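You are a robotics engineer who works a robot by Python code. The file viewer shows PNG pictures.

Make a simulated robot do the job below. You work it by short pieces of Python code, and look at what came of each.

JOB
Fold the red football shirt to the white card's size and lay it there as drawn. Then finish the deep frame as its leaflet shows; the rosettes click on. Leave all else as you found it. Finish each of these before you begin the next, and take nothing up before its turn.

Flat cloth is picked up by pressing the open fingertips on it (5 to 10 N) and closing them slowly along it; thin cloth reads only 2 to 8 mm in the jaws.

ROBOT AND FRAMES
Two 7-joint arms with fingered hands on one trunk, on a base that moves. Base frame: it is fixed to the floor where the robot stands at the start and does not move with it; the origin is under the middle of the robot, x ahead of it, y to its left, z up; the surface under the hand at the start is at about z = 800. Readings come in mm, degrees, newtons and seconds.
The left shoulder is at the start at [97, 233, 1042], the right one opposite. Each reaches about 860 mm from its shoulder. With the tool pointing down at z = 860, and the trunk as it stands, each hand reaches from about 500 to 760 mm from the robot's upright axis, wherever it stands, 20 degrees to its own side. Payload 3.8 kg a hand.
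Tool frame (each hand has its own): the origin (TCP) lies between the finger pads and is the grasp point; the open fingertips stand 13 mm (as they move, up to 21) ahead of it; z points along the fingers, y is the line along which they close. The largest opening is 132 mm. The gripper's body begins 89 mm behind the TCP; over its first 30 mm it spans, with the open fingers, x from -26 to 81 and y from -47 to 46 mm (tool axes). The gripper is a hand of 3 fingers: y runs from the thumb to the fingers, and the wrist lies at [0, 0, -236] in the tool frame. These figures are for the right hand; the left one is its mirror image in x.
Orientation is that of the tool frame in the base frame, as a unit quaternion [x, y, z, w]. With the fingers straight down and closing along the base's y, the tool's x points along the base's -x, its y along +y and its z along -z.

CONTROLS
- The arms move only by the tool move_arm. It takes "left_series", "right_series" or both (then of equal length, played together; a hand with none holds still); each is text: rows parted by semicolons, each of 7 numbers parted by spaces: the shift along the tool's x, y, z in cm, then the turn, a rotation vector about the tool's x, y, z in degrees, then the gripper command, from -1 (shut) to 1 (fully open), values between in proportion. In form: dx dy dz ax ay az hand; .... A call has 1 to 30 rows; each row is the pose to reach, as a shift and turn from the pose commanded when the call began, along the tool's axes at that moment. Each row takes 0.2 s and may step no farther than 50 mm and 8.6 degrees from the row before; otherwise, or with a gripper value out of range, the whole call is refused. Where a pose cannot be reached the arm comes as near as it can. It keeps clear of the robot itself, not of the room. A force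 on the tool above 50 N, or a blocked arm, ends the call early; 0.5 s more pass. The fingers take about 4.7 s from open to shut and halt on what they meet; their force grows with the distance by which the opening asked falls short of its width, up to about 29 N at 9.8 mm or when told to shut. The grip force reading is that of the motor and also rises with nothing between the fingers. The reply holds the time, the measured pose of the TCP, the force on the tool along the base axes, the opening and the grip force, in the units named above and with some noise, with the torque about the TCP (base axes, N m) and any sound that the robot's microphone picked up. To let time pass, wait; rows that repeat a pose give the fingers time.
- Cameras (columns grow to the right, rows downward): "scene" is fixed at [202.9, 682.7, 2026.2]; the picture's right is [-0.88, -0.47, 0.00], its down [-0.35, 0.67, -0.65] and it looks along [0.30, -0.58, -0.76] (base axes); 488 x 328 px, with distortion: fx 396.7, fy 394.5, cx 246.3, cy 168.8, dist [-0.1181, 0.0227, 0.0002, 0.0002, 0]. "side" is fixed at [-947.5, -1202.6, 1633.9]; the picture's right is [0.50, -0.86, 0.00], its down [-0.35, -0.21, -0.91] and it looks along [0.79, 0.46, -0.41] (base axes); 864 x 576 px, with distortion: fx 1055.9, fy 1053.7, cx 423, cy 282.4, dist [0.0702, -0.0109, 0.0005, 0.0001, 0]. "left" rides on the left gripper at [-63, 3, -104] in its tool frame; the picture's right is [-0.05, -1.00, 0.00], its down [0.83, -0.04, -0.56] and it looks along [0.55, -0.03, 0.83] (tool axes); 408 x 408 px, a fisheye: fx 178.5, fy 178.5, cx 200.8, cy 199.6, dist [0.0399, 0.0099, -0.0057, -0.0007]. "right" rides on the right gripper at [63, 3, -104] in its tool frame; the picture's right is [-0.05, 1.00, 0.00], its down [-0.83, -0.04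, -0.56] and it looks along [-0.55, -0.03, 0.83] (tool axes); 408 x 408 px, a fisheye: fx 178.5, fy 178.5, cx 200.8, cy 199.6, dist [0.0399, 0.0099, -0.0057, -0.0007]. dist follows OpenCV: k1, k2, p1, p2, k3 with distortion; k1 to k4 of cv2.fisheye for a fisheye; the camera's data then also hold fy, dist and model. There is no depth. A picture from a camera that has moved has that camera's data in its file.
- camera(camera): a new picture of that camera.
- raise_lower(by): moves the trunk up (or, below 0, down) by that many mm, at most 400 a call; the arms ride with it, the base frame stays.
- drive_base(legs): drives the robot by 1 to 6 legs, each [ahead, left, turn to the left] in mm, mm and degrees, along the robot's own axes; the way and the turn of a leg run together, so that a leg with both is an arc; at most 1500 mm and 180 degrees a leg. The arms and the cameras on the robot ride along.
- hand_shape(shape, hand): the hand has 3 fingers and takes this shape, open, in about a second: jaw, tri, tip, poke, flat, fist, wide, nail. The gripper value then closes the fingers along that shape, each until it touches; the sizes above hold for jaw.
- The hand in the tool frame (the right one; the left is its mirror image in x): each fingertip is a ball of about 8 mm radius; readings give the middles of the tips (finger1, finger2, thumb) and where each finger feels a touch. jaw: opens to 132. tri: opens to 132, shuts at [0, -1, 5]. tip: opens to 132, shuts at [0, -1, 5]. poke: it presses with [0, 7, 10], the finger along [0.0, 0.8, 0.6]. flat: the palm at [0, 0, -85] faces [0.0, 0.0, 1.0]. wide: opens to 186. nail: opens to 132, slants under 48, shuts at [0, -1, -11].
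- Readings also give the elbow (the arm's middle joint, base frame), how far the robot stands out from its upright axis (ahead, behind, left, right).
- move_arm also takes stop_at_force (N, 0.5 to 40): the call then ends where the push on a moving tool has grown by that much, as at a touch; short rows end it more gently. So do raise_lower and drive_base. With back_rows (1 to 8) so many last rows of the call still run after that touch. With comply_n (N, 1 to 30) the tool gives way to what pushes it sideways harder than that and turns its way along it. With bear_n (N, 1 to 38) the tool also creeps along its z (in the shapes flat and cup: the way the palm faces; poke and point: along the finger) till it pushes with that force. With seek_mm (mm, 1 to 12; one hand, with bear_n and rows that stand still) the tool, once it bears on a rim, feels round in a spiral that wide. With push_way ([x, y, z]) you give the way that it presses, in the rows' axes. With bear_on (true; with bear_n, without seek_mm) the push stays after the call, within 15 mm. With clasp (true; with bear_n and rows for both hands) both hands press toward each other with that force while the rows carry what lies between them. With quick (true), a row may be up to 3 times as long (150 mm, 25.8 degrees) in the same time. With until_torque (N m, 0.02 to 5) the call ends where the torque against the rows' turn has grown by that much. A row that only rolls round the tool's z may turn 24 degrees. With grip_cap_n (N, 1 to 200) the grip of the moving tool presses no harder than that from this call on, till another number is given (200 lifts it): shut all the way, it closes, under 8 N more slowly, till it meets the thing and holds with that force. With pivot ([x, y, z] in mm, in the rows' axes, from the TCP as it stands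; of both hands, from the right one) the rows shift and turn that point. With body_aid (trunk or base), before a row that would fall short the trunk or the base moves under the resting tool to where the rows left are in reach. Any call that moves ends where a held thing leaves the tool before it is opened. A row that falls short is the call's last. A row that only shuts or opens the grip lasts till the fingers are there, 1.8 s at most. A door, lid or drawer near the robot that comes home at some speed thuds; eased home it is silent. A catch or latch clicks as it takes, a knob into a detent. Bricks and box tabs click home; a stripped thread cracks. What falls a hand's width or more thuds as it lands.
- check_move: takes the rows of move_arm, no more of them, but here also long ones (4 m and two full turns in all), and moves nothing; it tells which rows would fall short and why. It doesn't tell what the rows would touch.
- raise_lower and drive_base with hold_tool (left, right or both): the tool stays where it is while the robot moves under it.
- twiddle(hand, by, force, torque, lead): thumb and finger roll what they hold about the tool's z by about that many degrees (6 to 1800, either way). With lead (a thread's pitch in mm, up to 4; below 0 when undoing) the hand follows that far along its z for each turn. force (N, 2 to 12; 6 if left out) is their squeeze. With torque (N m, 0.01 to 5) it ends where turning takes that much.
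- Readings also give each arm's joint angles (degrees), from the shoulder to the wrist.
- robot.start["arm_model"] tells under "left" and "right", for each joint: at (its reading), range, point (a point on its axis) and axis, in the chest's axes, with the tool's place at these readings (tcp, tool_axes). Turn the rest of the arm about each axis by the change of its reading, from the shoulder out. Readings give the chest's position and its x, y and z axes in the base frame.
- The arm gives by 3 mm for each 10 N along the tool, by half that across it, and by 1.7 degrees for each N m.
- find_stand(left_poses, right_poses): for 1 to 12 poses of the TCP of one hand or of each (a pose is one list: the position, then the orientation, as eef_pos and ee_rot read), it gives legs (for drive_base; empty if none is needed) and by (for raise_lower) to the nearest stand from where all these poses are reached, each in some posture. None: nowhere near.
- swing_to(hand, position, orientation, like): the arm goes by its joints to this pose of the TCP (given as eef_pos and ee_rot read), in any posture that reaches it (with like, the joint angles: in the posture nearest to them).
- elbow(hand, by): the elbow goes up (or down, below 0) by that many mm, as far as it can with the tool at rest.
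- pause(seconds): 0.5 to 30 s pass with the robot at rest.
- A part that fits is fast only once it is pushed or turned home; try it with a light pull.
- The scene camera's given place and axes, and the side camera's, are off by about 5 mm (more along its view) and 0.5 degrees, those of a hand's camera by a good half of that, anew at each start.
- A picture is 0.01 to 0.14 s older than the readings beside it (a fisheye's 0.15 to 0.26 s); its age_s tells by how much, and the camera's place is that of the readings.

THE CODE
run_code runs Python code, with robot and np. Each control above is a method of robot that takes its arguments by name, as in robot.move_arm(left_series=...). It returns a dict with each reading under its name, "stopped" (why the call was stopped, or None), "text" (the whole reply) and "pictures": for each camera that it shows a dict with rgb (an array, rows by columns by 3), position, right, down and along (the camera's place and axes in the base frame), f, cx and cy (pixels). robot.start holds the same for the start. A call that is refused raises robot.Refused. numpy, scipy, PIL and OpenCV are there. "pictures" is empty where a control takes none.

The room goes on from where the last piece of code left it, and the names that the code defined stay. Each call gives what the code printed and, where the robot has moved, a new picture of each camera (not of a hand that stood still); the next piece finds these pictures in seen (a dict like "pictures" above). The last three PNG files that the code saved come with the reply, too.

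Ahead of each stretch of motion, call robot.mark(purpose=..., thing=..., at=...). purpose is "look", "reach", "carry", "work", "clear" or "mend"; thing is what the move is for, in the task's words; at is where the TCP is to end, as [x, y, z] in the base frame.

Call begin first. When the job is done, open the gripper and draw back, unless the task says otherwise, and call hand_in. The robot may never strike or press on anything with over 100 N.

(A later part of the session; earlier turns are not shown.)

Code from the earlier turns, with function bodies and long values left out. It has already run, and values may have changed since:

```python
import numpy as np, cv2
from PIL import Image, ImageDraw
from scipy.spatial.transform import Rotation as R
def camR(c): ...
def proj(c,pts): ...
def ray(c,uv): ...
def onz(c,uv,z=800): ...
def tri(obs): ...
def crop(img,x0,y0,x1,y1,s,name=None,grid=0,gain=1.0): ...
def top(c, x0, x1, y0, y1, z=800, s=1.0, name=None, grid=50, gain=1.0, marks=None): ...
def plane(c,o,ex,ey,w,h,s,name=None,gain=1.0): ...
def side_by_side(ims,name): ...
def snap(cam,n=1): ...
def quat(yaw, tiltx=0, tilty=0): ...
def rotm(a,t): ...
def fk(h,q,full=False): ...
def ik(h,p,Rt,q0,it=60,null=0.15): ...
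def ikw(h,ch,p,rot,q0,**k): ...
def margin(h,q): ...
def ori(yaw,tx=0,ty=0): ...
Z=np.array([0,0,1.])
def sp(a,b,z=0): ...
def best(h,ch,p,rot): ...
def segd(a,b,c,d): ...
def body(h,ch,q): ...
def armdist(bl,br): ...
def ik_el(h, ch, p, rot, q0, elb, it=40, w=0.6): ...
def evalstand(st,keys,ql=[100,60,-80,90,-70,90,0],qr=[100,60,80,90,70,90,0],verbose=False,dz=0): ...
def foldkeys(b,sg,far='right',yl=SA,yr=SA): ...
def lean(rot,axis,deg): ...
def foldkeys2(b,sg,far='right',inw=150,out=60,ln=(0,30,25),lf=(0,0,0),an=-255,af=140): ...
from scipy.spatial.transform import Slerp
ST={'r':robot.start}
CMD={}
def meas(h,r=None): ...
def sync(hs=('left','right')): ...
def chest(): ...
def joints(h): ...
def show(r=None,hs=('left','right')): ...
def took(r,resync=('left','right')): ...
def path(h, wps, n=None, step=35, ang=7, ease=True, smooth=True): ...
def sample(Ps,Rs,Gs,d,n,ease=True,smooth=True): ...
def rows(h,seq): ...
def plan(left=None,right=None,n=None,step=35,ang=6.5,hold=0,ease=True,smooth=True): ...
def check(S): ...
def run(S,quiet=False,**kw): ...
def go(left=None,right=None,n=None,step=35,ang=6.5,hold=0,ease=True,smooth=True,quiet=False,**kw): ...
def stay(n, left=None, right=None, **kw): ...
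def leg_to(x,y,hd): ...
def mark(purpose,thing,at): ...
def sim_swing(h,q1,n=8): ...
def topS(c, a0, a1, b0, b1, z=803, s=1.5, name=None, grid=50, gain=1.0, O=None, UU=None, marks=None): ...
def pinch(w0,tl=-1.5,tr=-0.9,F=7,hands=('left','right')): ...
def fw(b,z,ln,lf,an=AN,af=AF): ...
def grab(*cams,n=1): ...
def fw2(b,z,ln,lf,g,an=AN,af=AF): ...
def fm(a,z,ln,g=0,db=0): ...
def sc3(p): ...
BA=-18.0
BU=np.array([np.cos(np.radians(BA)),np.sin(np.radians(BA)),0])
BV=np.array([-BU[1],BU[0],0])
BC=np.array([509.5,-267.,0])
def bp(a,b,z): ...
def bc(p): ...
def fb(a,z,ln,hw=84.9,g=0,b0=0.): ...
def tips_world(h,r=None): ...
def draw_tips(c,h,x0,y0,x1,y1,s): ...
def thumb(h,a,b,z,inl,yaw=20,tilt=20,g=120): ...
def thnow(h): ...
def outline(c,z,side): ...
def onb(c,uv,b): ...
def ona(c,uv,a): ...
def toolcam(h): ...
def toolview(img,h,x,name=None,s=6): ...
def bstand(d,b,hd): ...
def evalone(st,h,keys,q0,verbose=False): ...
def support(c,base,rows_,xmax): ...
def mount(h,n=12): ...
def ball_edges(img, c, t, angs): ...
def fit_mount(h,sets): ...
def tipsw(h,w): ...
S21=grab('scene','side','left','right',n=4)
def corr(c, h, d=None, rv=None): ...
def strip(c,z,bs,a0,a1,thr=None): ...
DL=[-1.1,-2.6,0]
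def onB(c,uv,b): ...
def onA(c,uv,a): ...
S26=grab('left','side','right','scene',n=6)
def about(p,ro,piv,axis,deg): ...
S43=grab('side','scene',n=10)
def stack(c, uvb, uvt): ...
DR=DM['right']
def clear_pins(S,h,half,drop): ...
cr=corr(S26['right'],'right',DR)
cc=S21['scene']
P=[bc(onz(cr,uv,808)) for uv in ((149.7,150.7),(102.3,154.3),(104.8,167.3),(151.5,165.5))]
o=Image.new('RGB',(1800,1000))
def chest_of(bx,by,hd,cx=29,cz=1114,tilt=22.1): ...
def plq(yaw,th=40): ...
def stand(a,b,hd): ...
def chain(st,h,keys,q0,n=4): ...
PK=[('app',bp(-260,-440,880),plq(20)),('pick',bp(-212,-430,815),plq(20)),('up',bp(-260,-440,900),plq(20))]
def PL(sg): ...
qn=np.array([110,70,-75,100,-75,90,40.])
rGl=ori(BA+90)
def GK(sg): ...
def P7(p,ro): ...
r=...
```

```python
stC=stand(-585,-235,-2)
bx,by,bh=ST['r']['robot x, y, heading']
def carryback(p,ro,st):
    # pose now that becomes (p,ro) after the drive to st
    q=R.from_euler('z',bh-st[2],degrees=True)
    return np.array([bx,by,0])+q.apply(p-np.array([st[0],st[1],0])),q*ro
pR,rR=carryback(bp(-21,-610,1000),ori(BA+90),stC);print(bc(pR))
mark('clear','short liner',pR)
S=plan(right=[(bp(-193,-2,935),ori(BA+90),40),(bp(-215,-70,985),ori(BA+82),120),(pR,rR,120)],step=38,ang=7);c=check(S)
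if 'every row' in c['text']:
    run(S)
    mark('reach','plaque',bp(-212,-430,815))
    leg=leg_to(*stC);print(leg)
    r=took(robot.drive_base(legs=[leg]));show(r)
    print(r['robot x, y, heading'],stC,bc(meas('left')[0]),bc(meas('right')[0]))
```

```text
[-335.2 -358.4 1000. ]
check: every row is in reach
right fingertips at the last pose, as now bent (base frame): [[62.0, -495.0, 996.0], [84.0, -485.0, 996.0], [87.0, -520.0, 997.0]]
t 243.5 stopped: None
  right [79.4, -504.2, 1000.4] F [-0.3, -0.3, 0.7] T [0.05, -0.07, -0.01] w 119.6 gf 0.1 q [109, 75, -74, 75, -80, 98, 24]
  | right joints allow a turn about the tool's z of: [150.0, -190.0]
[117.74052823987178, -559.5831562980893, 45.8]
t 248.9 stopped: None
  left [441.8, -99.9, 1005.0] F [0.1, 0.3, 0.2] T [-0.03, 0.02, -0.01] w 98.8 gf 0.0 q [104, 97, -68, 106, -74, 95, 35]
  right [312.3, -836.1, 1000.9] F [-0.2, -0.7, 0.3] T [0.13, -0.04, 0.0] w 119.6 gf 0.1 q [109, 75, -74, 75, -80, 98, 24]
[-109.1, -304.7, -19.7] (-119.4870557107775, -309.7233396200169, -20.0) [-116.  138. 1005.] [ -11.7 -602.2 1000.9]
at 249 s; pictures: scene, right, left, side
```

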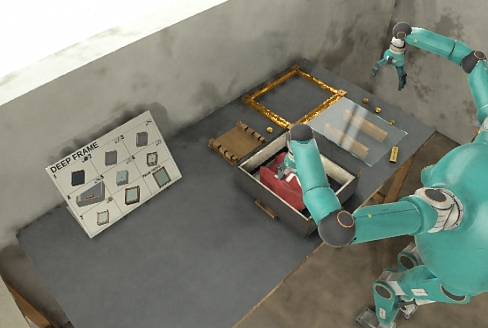

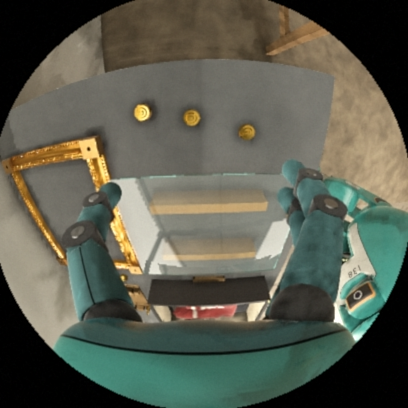

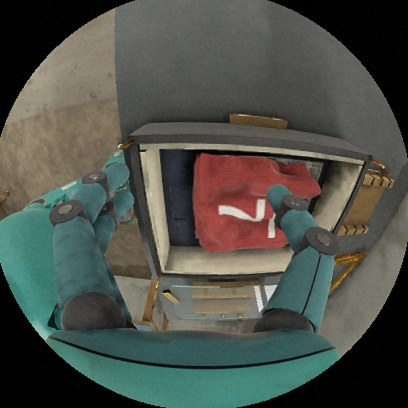

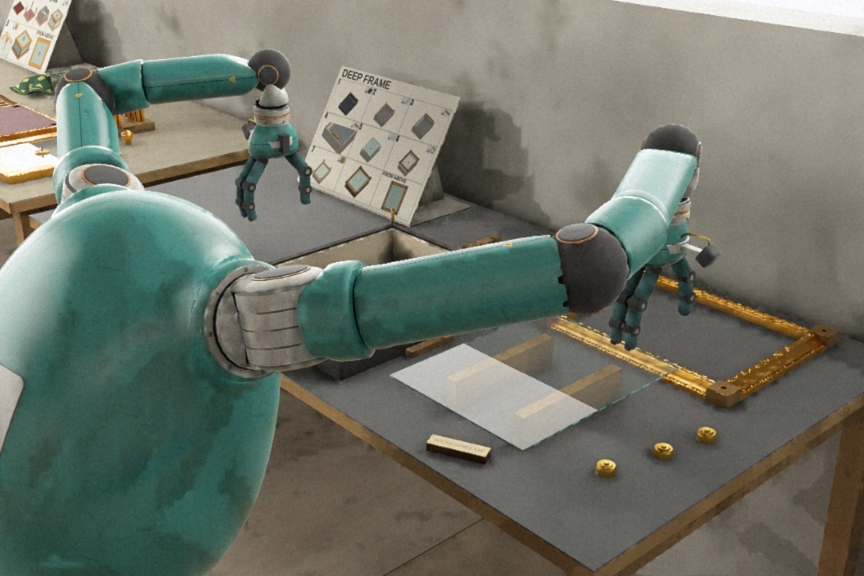

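```python
def vb(a,b,z=0): return a*BU+b*BV+z*Z
def pinch(P0,yaw,th,t_off,f_off,L=89.5):
    # P0: middle of plaque at ball-centre height; yaw: direction thumb end -> finger end (box frame, deg from +b); n = far side at yaw 0
    q=R.from_euler('z',yaw,degrees=True);e=q.apply(BV);n=q.apply(BU)
    T=P0-(L/2+8)*e+t_off*n;F=P0+(L/2+8)*e+f_off*n
    d=(F-T);D=np.linalg.norm(d);d/=D;wy=np.sqrt(D*D-145)
    Tt=np.array([0,-wy/2-0.7,4.0]);Ft=np.array([12.2,wy/2-0.7,5.0]);dt=(Ft-Tt)/np.linalg.norm(Ft-Tt)
    zt=np.array([0,0,1.])-dt*dt[2];zt/=np.linalg.norm(zt)
    nn=np.cross(d,Z);zw=-Z*np.cos(np.radians(th))+nn*np.sin(np.radians(th))
    ro=R.from_matrix(np.array([d,zw,np.cross(d,zw)]).T@np.array([dt,zt,np.cross(dt,zt)]))
    return T-ro.apply(Tt),ro,wy-16
TH_=43
pP,rP,wP=pinch(bp(-211.5,-430,813),24.3,TH_,-4,-3)
print(bc(pP),wP,np.round(rP.as_matrix().T@np.array([BU,BV,Z]).T,2))
for t in ([-11.9,wP/2+7.3,5],[12.2,wP/2+7.3,5],[0,-wP/2-8.7,4],[-63,3,-104],[0,0,-236]): print(bc(pP+rP.apply(t)))
pH=pP-rP.apply([0,0,62])
pQ,rQ,_=pinch(bp(-158,0,828),180,TH_,-4,-3)
for t in ([-11.9,wP/2+7.3,5],[12.2,wP/2+7.3,5],[0,-wP/2-8.7,4],[-63,3,-104],[0,0,-236]): print('put',bc(pQ+rQ.apply(t)))
r0=CMD['left'][1];mid=Slerp([0,1],R.from_quat([r0.as_quat(),rP.as_quat()]))
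W=[(bp(-150,-150,990),mid(0.45),104),(bp(-225,-385,935),mid(0.9),104),(pH,rP,104)]
S=plan(left=W,step=36,ang=6.5,hold=2);c=check(S);print(len(S['left']))
S_=plan(left=W+[(pP,rP,104)]);check(S_)
rM=pinch(bp(0,0,0),100,25,-4,-3)[1]
S_=plan(left=W+[(pP,rP,104),(pH,rP,104),(bp(-230,-380,960),pinch(bp(0,0,0),45,36,-4,-3)[1],104),(bp(-190,-200,985),rM,104),(bp(-150,-20,950),rQ,104),(pQ+vb(0,0,60),rQ,104),(pQ,rQ,104)],step=60,ang=8);print(len(S_['left']));check(S_)
```

```text
[-213.4 -430.9  820.5] 88.81531376664387 [[-0.71 -0.19 -0.68]
 [-0.33  0.94  0.09]
 [ 0.62  0.28 -0.73]]
[-218.8 -378.6  829.3]
[-236.  -383.1  813. ]
[-193.4 -479.7  813. ]
[-234.  -445.8  939.4]
[-359.8 -497.8  993.1]
put [-172.5  -49.8  844.3]
put [-155.   -52.8  828. ]
put [-154.    52.8  828. ]
put [-131.     5.1  954.4]
put [5.0000e+00 8.0000e-01 1.0081e+03]
check: every row is in reach
left fingertips at the last pose, as now bent (base frame): [[142.0, -558.0, 875.0], [124.0, -558.0, 859.0], [135.0, -674.0, 858.0]]
22
check: every row is in reach
left fingertips at the last pose, as now bent (base frame): [[184.0, -553.0, 830.0], [166.0, -553.0, 814.0], [177.0, -669.0, 813.0]]
50
check: every row is in reach
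left fingertips at the last pose, as now bent (base frame): [[327.0, -267.0, 845.0], [343.0, -274.0, 829.0], [381.0, -164.0, 828.0]]
at 249 s; pictures: scene, side
```

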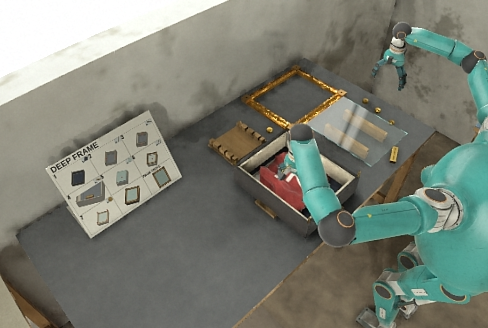

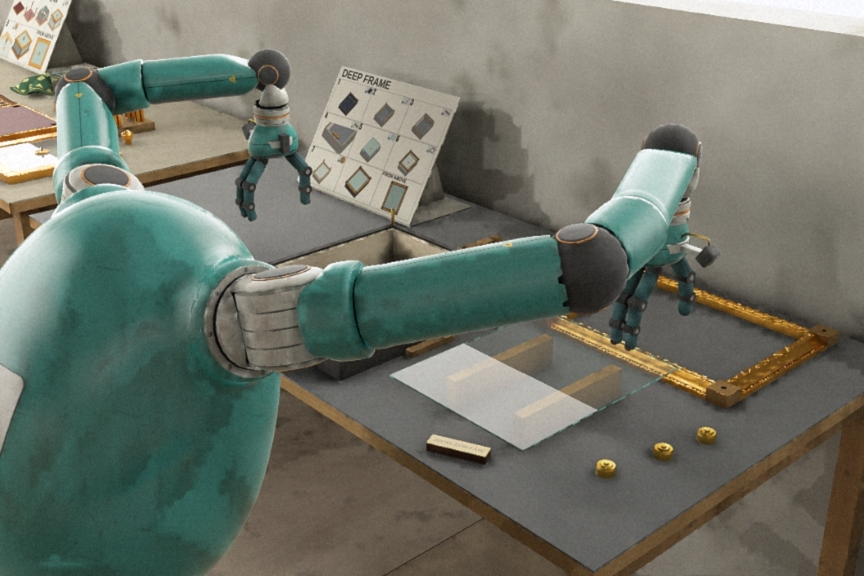

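```python
mark('reach','plaque',pP)
run(S)
S52=grab('left','side','right',n=6)
c=corr(S52['left'],'left',DL)
print(bc(c['position']),[bc(t) for t in tips_world('left')])
o=Image.new('RGB',(1900,1300))
o.paste(topS(c,-270,-160,-510,-350,815,6,grid=10,gain=1.2,O=BC,UU=BU),(0,0));o.paste(topS(c,-270,-160,-510,-350,852,6,grid=10,gain=1.2,O=BC,UU=BU),(0,660))
o.paste(crop(c,40,40,360,330,2.9,grid=20),(960,0));o.paste(crop(S52['side'],360,360,540,480,4,grid=20),(960,850));o.save('a.png')
```

```text
t 253.4 stopped: None
  left [130.6, -616.1, 866.0] F [0.2, 0.6, 0.3] T [-0.07, 0.06, -0.07] w 103.2 gf 0.1 q [139, -20, -96, 72, -94, 95, 47]
  | left_mean force: [0.05, 0.52, 0.2]
  | right_mean force: [0.01, -0.96, 0.42]
  | left joints allow a turn about the tool's z of: [220.0, -120.0]
[-272.3 -465.4  985. ] [array([-260.9, -389.5,  875.7]), array([-276.5, -394. ,  858.5]), array([-229.7, -505.1,  859.2])]
at 253 s; pictures: scene, left, side, a.png
```

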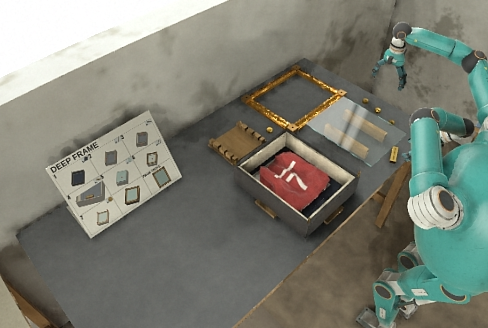

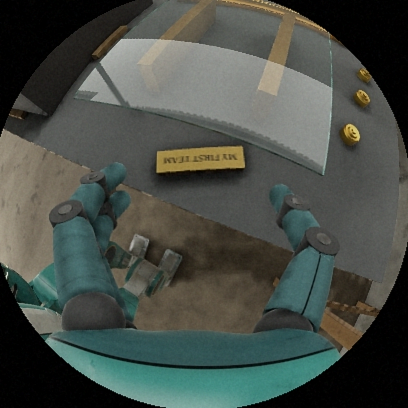

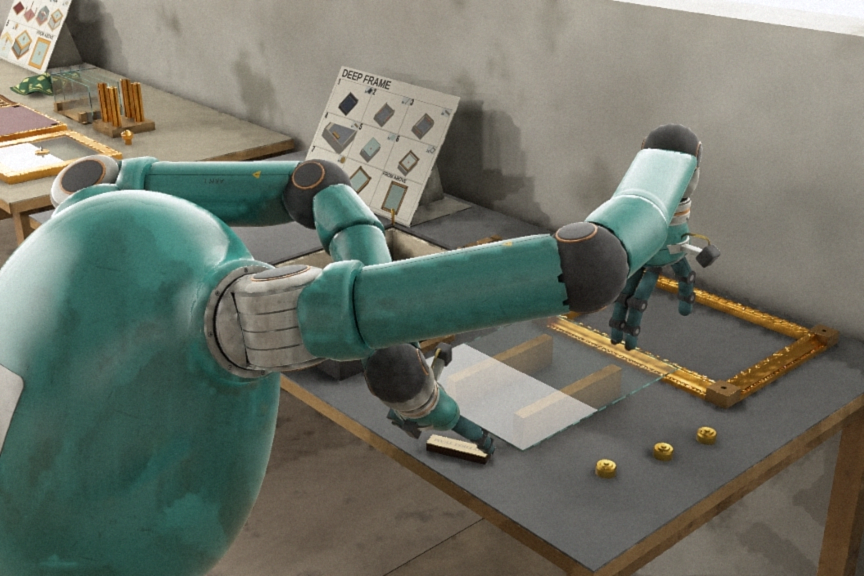

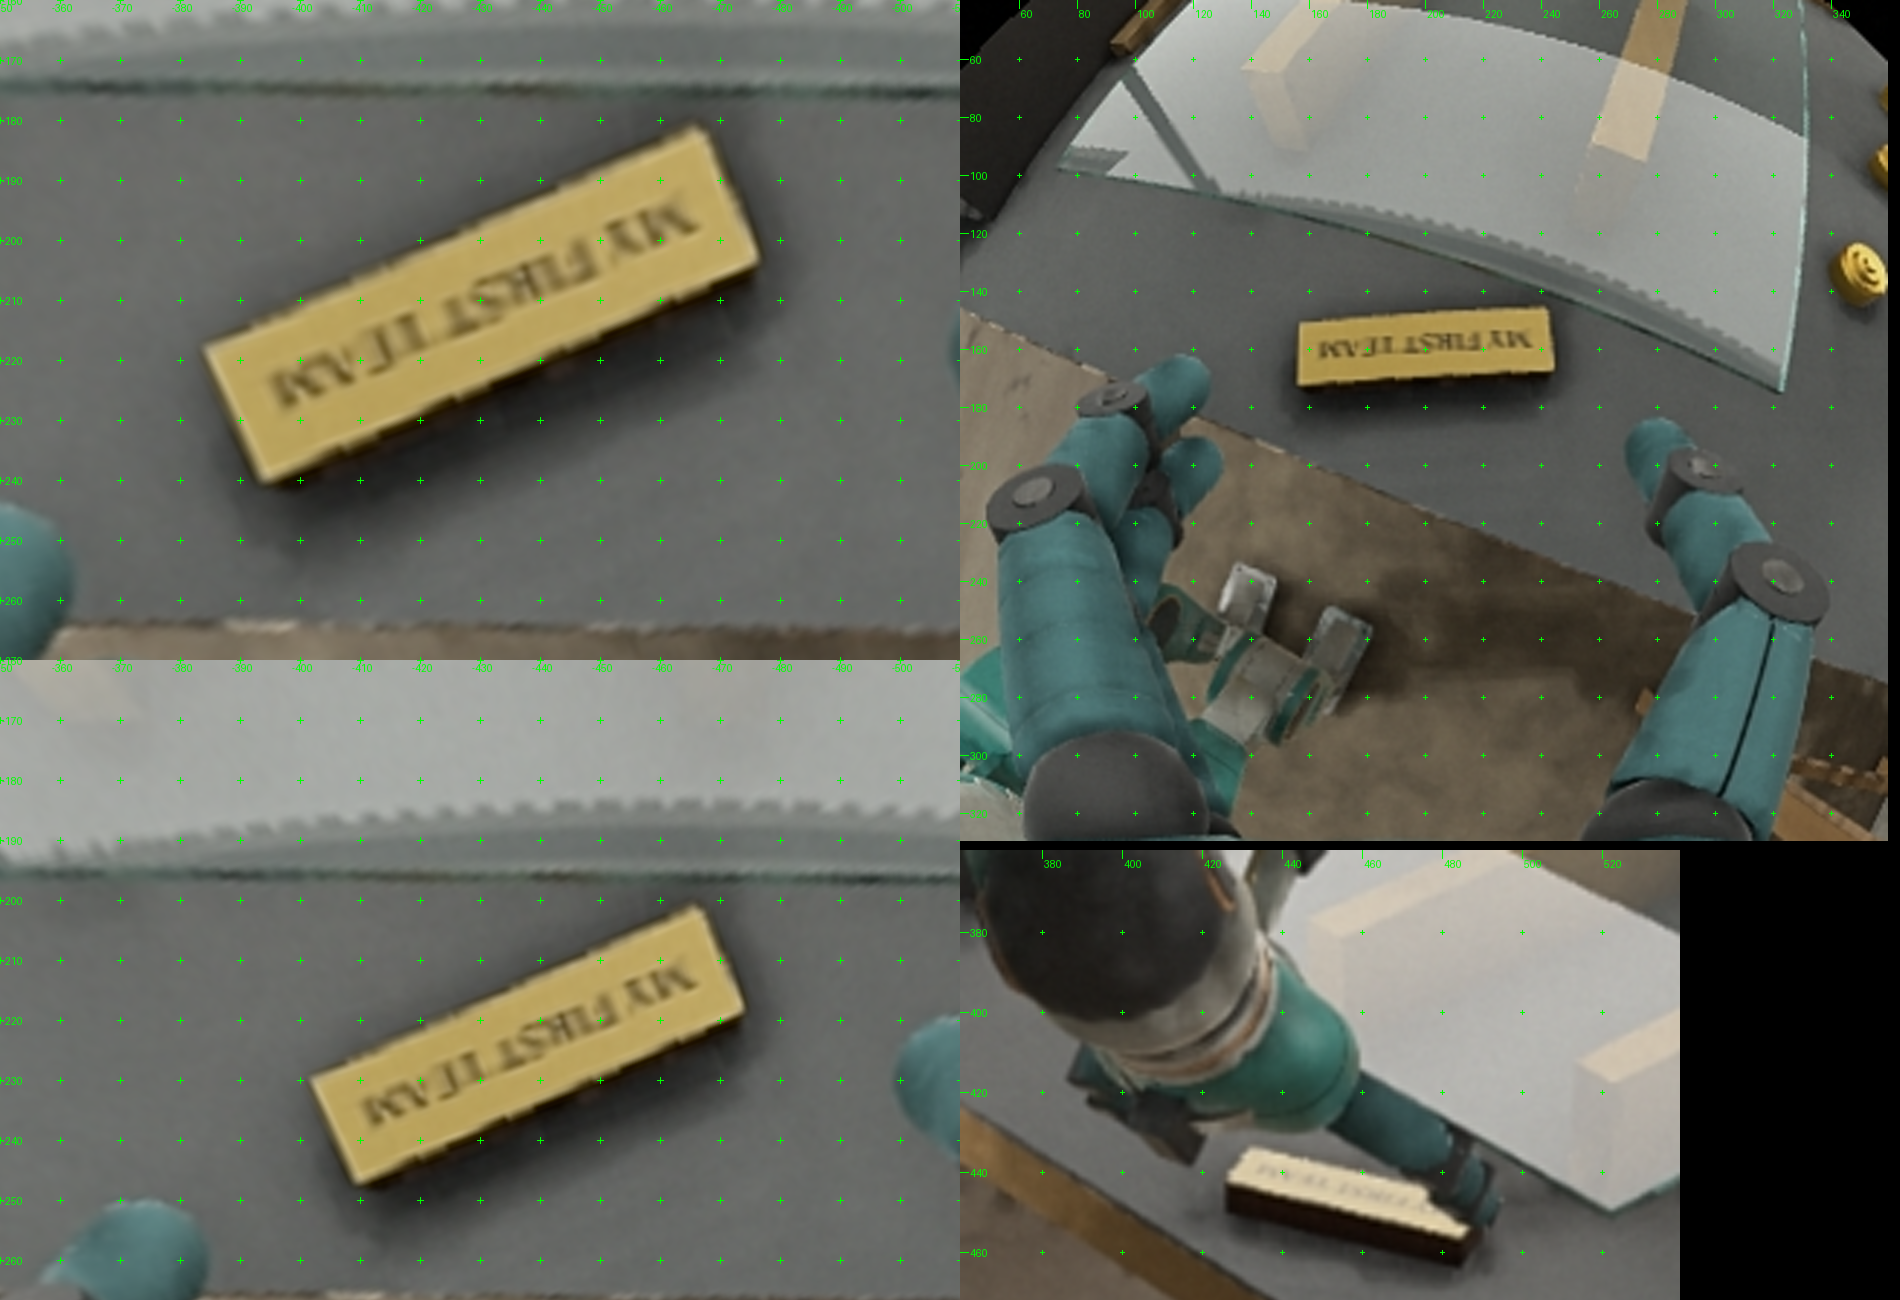

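```python
pP,rP,wP=pinch(bp(-211.3,-430.6,814.5),24.1,TH_,-3.5,-3,L=90)
ax=rP.apply([0,0,1]);pT=pP-1.5*Z
run({'left':[(pT-ax*d,rP,102) for d in (50,34,20,12)]},quiet=True);show(hs=('left',))
r=run({'left':[(pT-ax*d,rP,102) for d in (8,5.5,3.5,2,0.5,-1,-2.5,-4)]},stop_at_force=1.2)
print(bc(meas('left')[0]),bc(pT),[bc(t) for t in tips_world('left')])
S53=grab('left','side',n=4)
c=corr(S53['left'],'left',DL)
o=Image.new('RGB',(1900,1000))
o.paste(topS(c,-270,-160,-510,-350,817,6,grid=10,gain=1.2,O=BC,UU=BU),(0,0))
o.paste(draw_tips(c,'left',80,130,320,250,4),(960,0));o.paste(crop(S53['side'],420,390,540,480,5,grid=20),(960,500));o.save('a.png')
```

```text
t 254.6 stopped: None
  left [164.5, -612.6, 828.9] F [-0.1, 0.4, 0.2] T [-0.05, 0.02, -0.05] w 103.4 gf 0.1 q [134, -18, -103, 72, -97, 91, 47]
  | left joints allow a turn about the tool's z of: [220.0, -130.0]
** ended off plan
t 256.4 stopped: stopped in row 7 (left hand): the force on the tool changed by as much as was asked; the commanded pose now lies on the row's line, as far along as the tool got
  left [172.5, -612.0, 822.0] F [0.0, 0.3, 0.8] T [-0.09, 0.01, -0.05] w 103.6 gf 0.1 q [133, -18, -104, 72, -98, 90, 47]
  | left_touch: [-, -, [5.1, -66.2, 12.3]]
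  | left joints allow a turn about the tool's z of: [210.0, -130.0]
  | stopped in row 7 (left hand): the force on the tool changed by as much as was asked; the commanded pose now lies on the row's line, as far along as the tool got
[-213.9 -432.3  822. ] [-213.  -431.4  820.5] [array([-222.6, -373.4,  831.4]), array([-238.3, -377. ,  815.1]), array([-192. , -487.5,  813.9])]
at 256 s; pictures: scene, left, side, a.png
```

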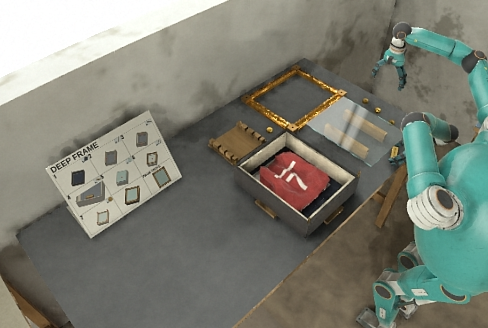

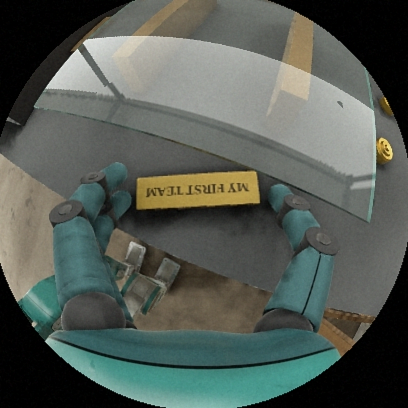

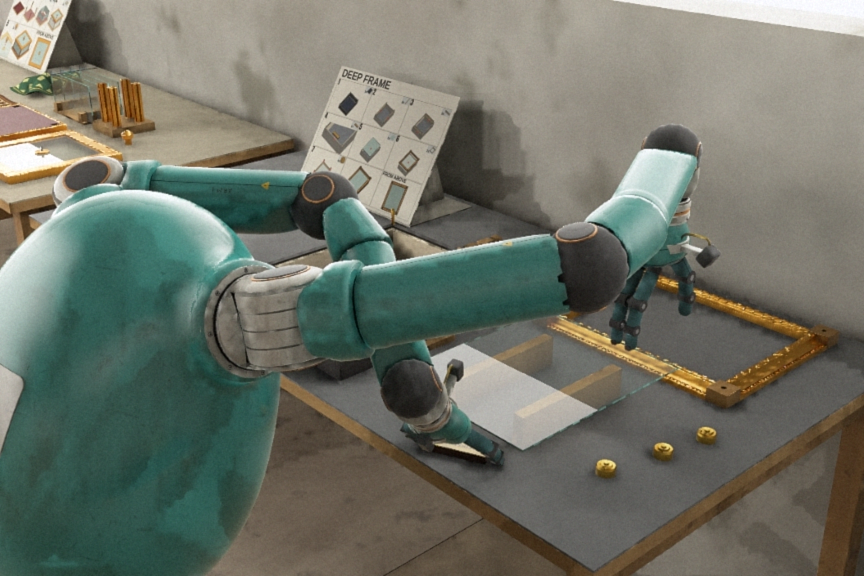

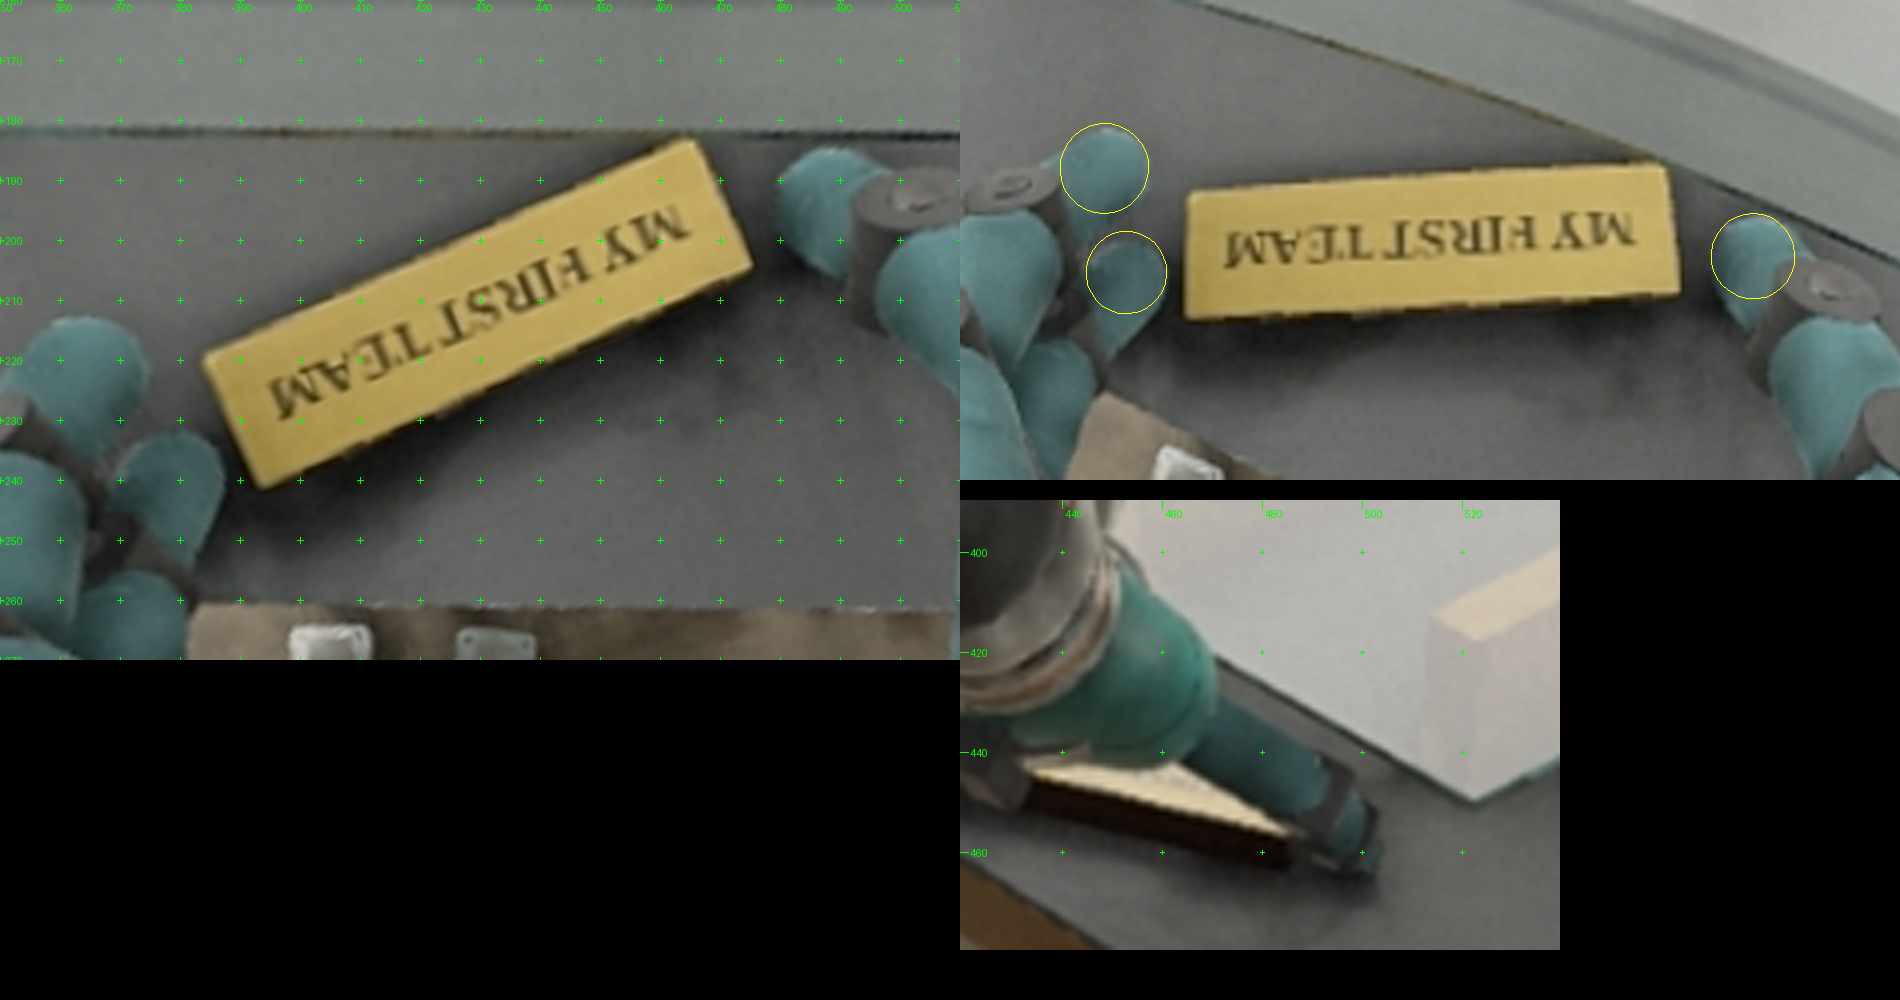

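```python
e_=vb(-0.408,0.913);n_=vb(0.913,0.408)
pm=meas('left')[0];Tw=pm+rP.apply([0,-60,4])
pG,rG_=about(pm+0.2*Z,rP,Tw,n_,-0.7);pG=pG+1.3*e_+0.3*n_
print('finger drop',(pG+rG_.apply([12,59,5]))[2]-(pm+rP.apply([12,59,5]))[2])
r=run({'left':[(pG,rG_,102)]+[(pG,rG_,81)]*5},grip_cap_n=14)
print(r['left_fingertips'],[bc(t) for t in tips_world('left')])
S54=grab('left','side',n=4)
c=corr(S54['left'],'left',DL)
o=Image.new('RGB',(1900,1000))
o.paste(topS(c,-270,-160,-510,-350,815.6,6,grid=10,gain=1.2,O=BC,UU=BU),(0,0))
o.paste(draw_tips(c,'left',80,130,320,250,4),(960,0));o.paste(crop(S54['side'],420,390,540,480,5,grid=20),(960,500));o.save('a.png')
```

```text
finger drop -1.2611440270554795
t 258.5 stopped: None
  left [172.4, -609.6, 821.1] F [0.1, 0.8, 0.3] T [-0.07, 0.01, -0.06] w 82.0 gf 2.1 q [133, -18, -104, 73, -98, 90, 48]
  | left_mean force: [0.0, 0.62, 0.39]
  | left_touch: [-, [11.0, 46.0, 5.0], [1.3, -43.0, 3.3]]
  | right_mean force: [0.07, -0.94, 0.63]
  | left joints allow a turn about the tool's z of: [220.0, -130.0]
[[-10.9, 45.8, 5.7], [11.2, 52.4, 4.3], [-0.2, -51.6, 4.5]] [array([-218.7, -383.2,  827.7]), array([-237.3, -381.7,  814.2]), array([-194.7, -477.2,  814.1])]
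at 258 s; pictures: scene, left, side, a.png
```

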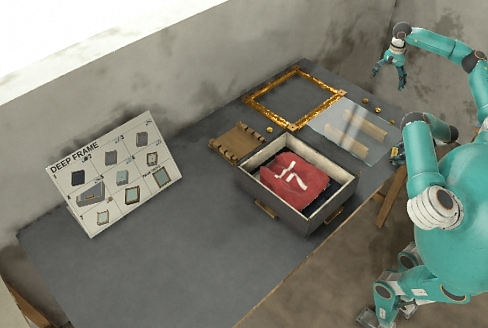

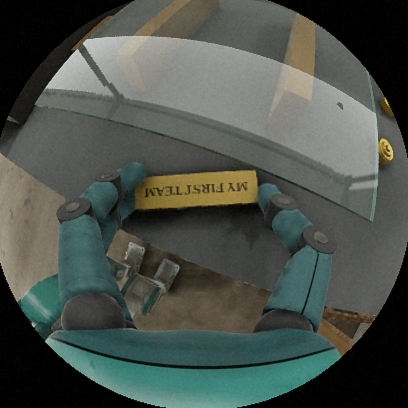

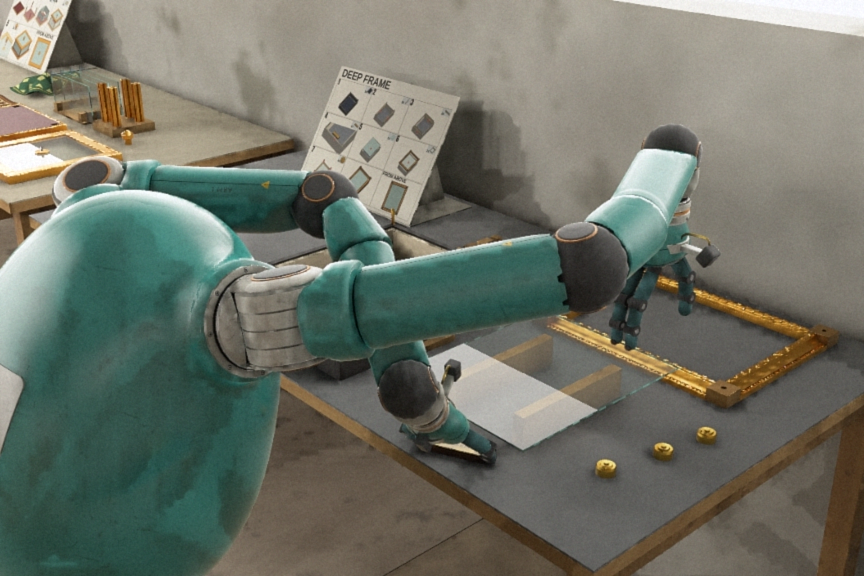

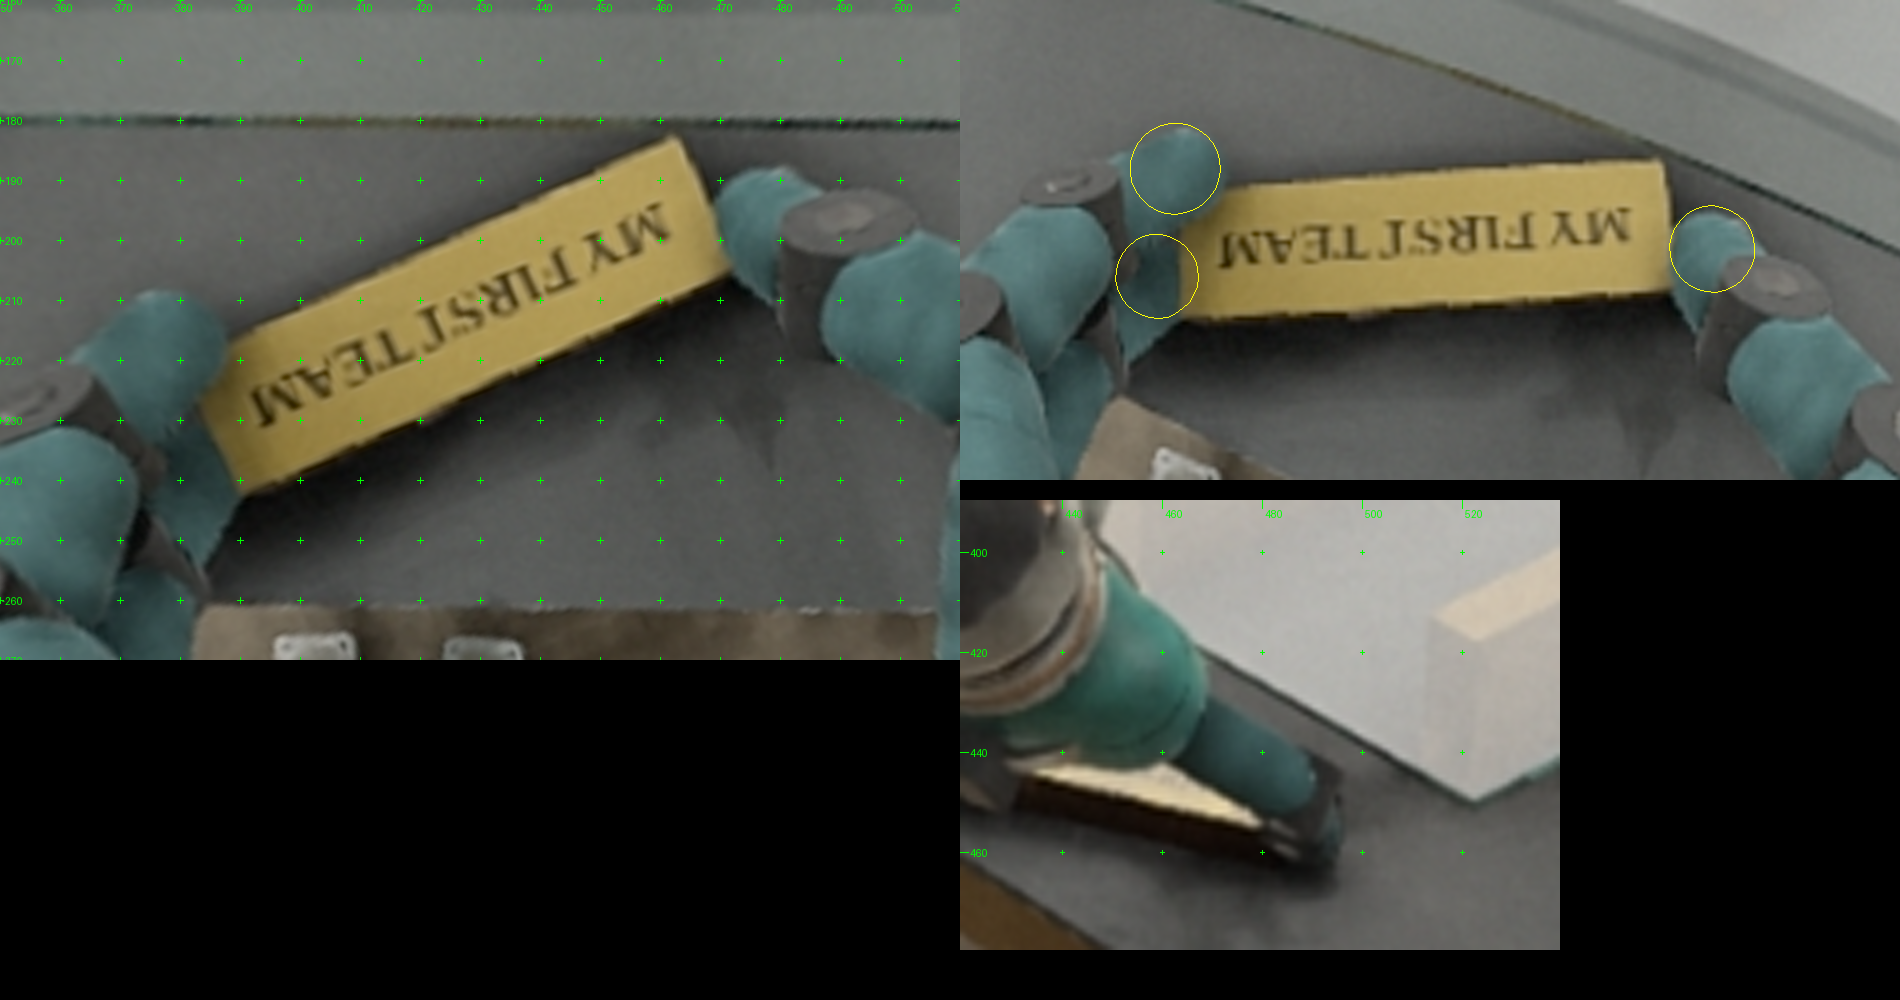

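```python
r=stay(3,left=68,grip_cap_n=12)
print(r['left_fingertips'],[bc(t) for t in tips_world('left')])
S55=grab('left',n=4)
c=corr(S55['left'],'left',DL)
side_by_side([topS(c,-270,-160,-510,-350,815.6,6,grid=10,gain=1.2,O=BC,UU=BU),draw_tips(c,'left',80,130,320,250,4)],'a.png')
```

```text
t 259.4 stopped: None
  left [172.5, -609.7, 820.9] F [0.0, 0.5, 0.0] T [-0.05, 0.0, -0.06] w 74.2 gf 12.3 q [133, -18, -104, 73, -98, 90, 48]
  | left_mean force: [0.04, 0.53, 0.14]
  | left_touch: [-, [10.6, 47.2, 5.2], [1.2, -40.2, 4.4]]
  | right_mean force: [0.08, -0.92, 0.63]
  | left joints allow a turn about the tool's z of: [220.0, -130.0]
[[-12.4, 36.6, 4.6], [11.2, 52.4, 4.3], [0.8, -47.5, 3.5]] [array([-215. , -391.9,  828.7]), array([-237.1, -381.7,  814.1]), array([-197.3, -474. ,  814.2])]
at 259 s; pictures: scene, left, side, a.png
```

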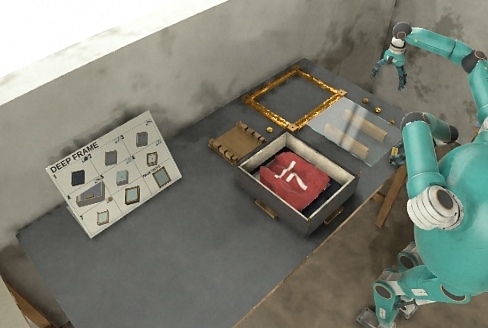

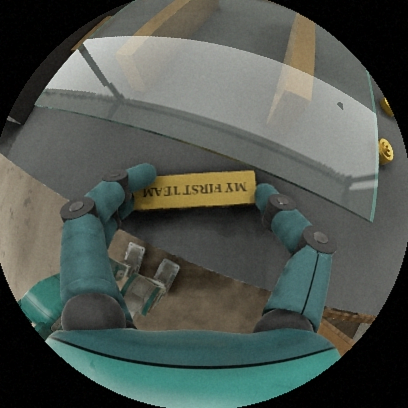

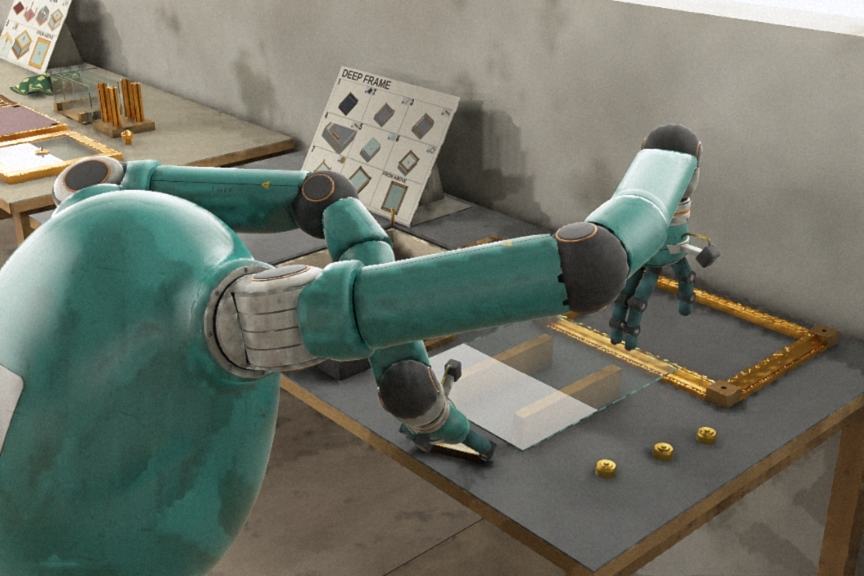

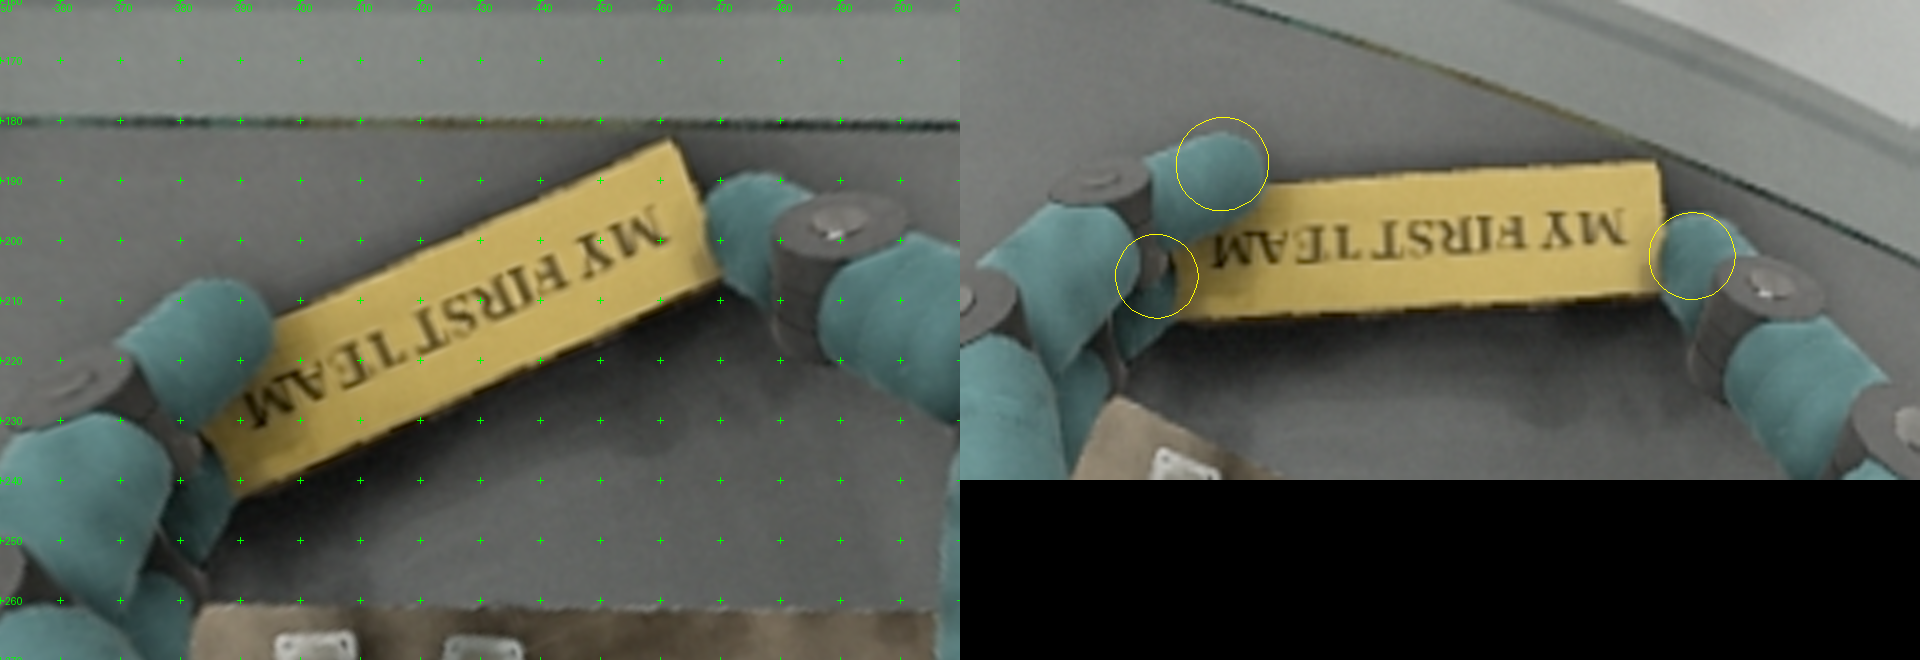

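```python
mark('carry','plaque',bp(-158,0,834))
run({'left':[(pG+2*Z,rG_,68),(pG+3*Z-8*ax,rG_,68),(pG+3*Z-22*ax,rG_,68),(pG+3*Z-36*ax,rG_,68),(pG+3*Z-42*ax,rG_,68)]})
S56=grab('left','side',n=4)
c=corr(S56['left'],'left',DL)
side_by_side([draw_tips(c,'left',80,130,320,250,4),crop(S56['side'],390,380,540,480,6,grid=20)],'a.png')
```

```text
t 260.7 stopped: None
  left [143.7, -612.8, 855.2] F [0.3, 0.8, -0.2] T [-0.08, 0.05, -0.09] w 73.6 gf 11.7 q [137, -18, -99, 74, -96, 94, 48]
  | left_touch: [-, [10.7, 47.4, 4.7], [1.0, -41.8, 4.1]]
  | left joints allow a turn about the tool's z of: [220.0, -120.0]
at 261 s; pictures: scene, left, side, a.png
```

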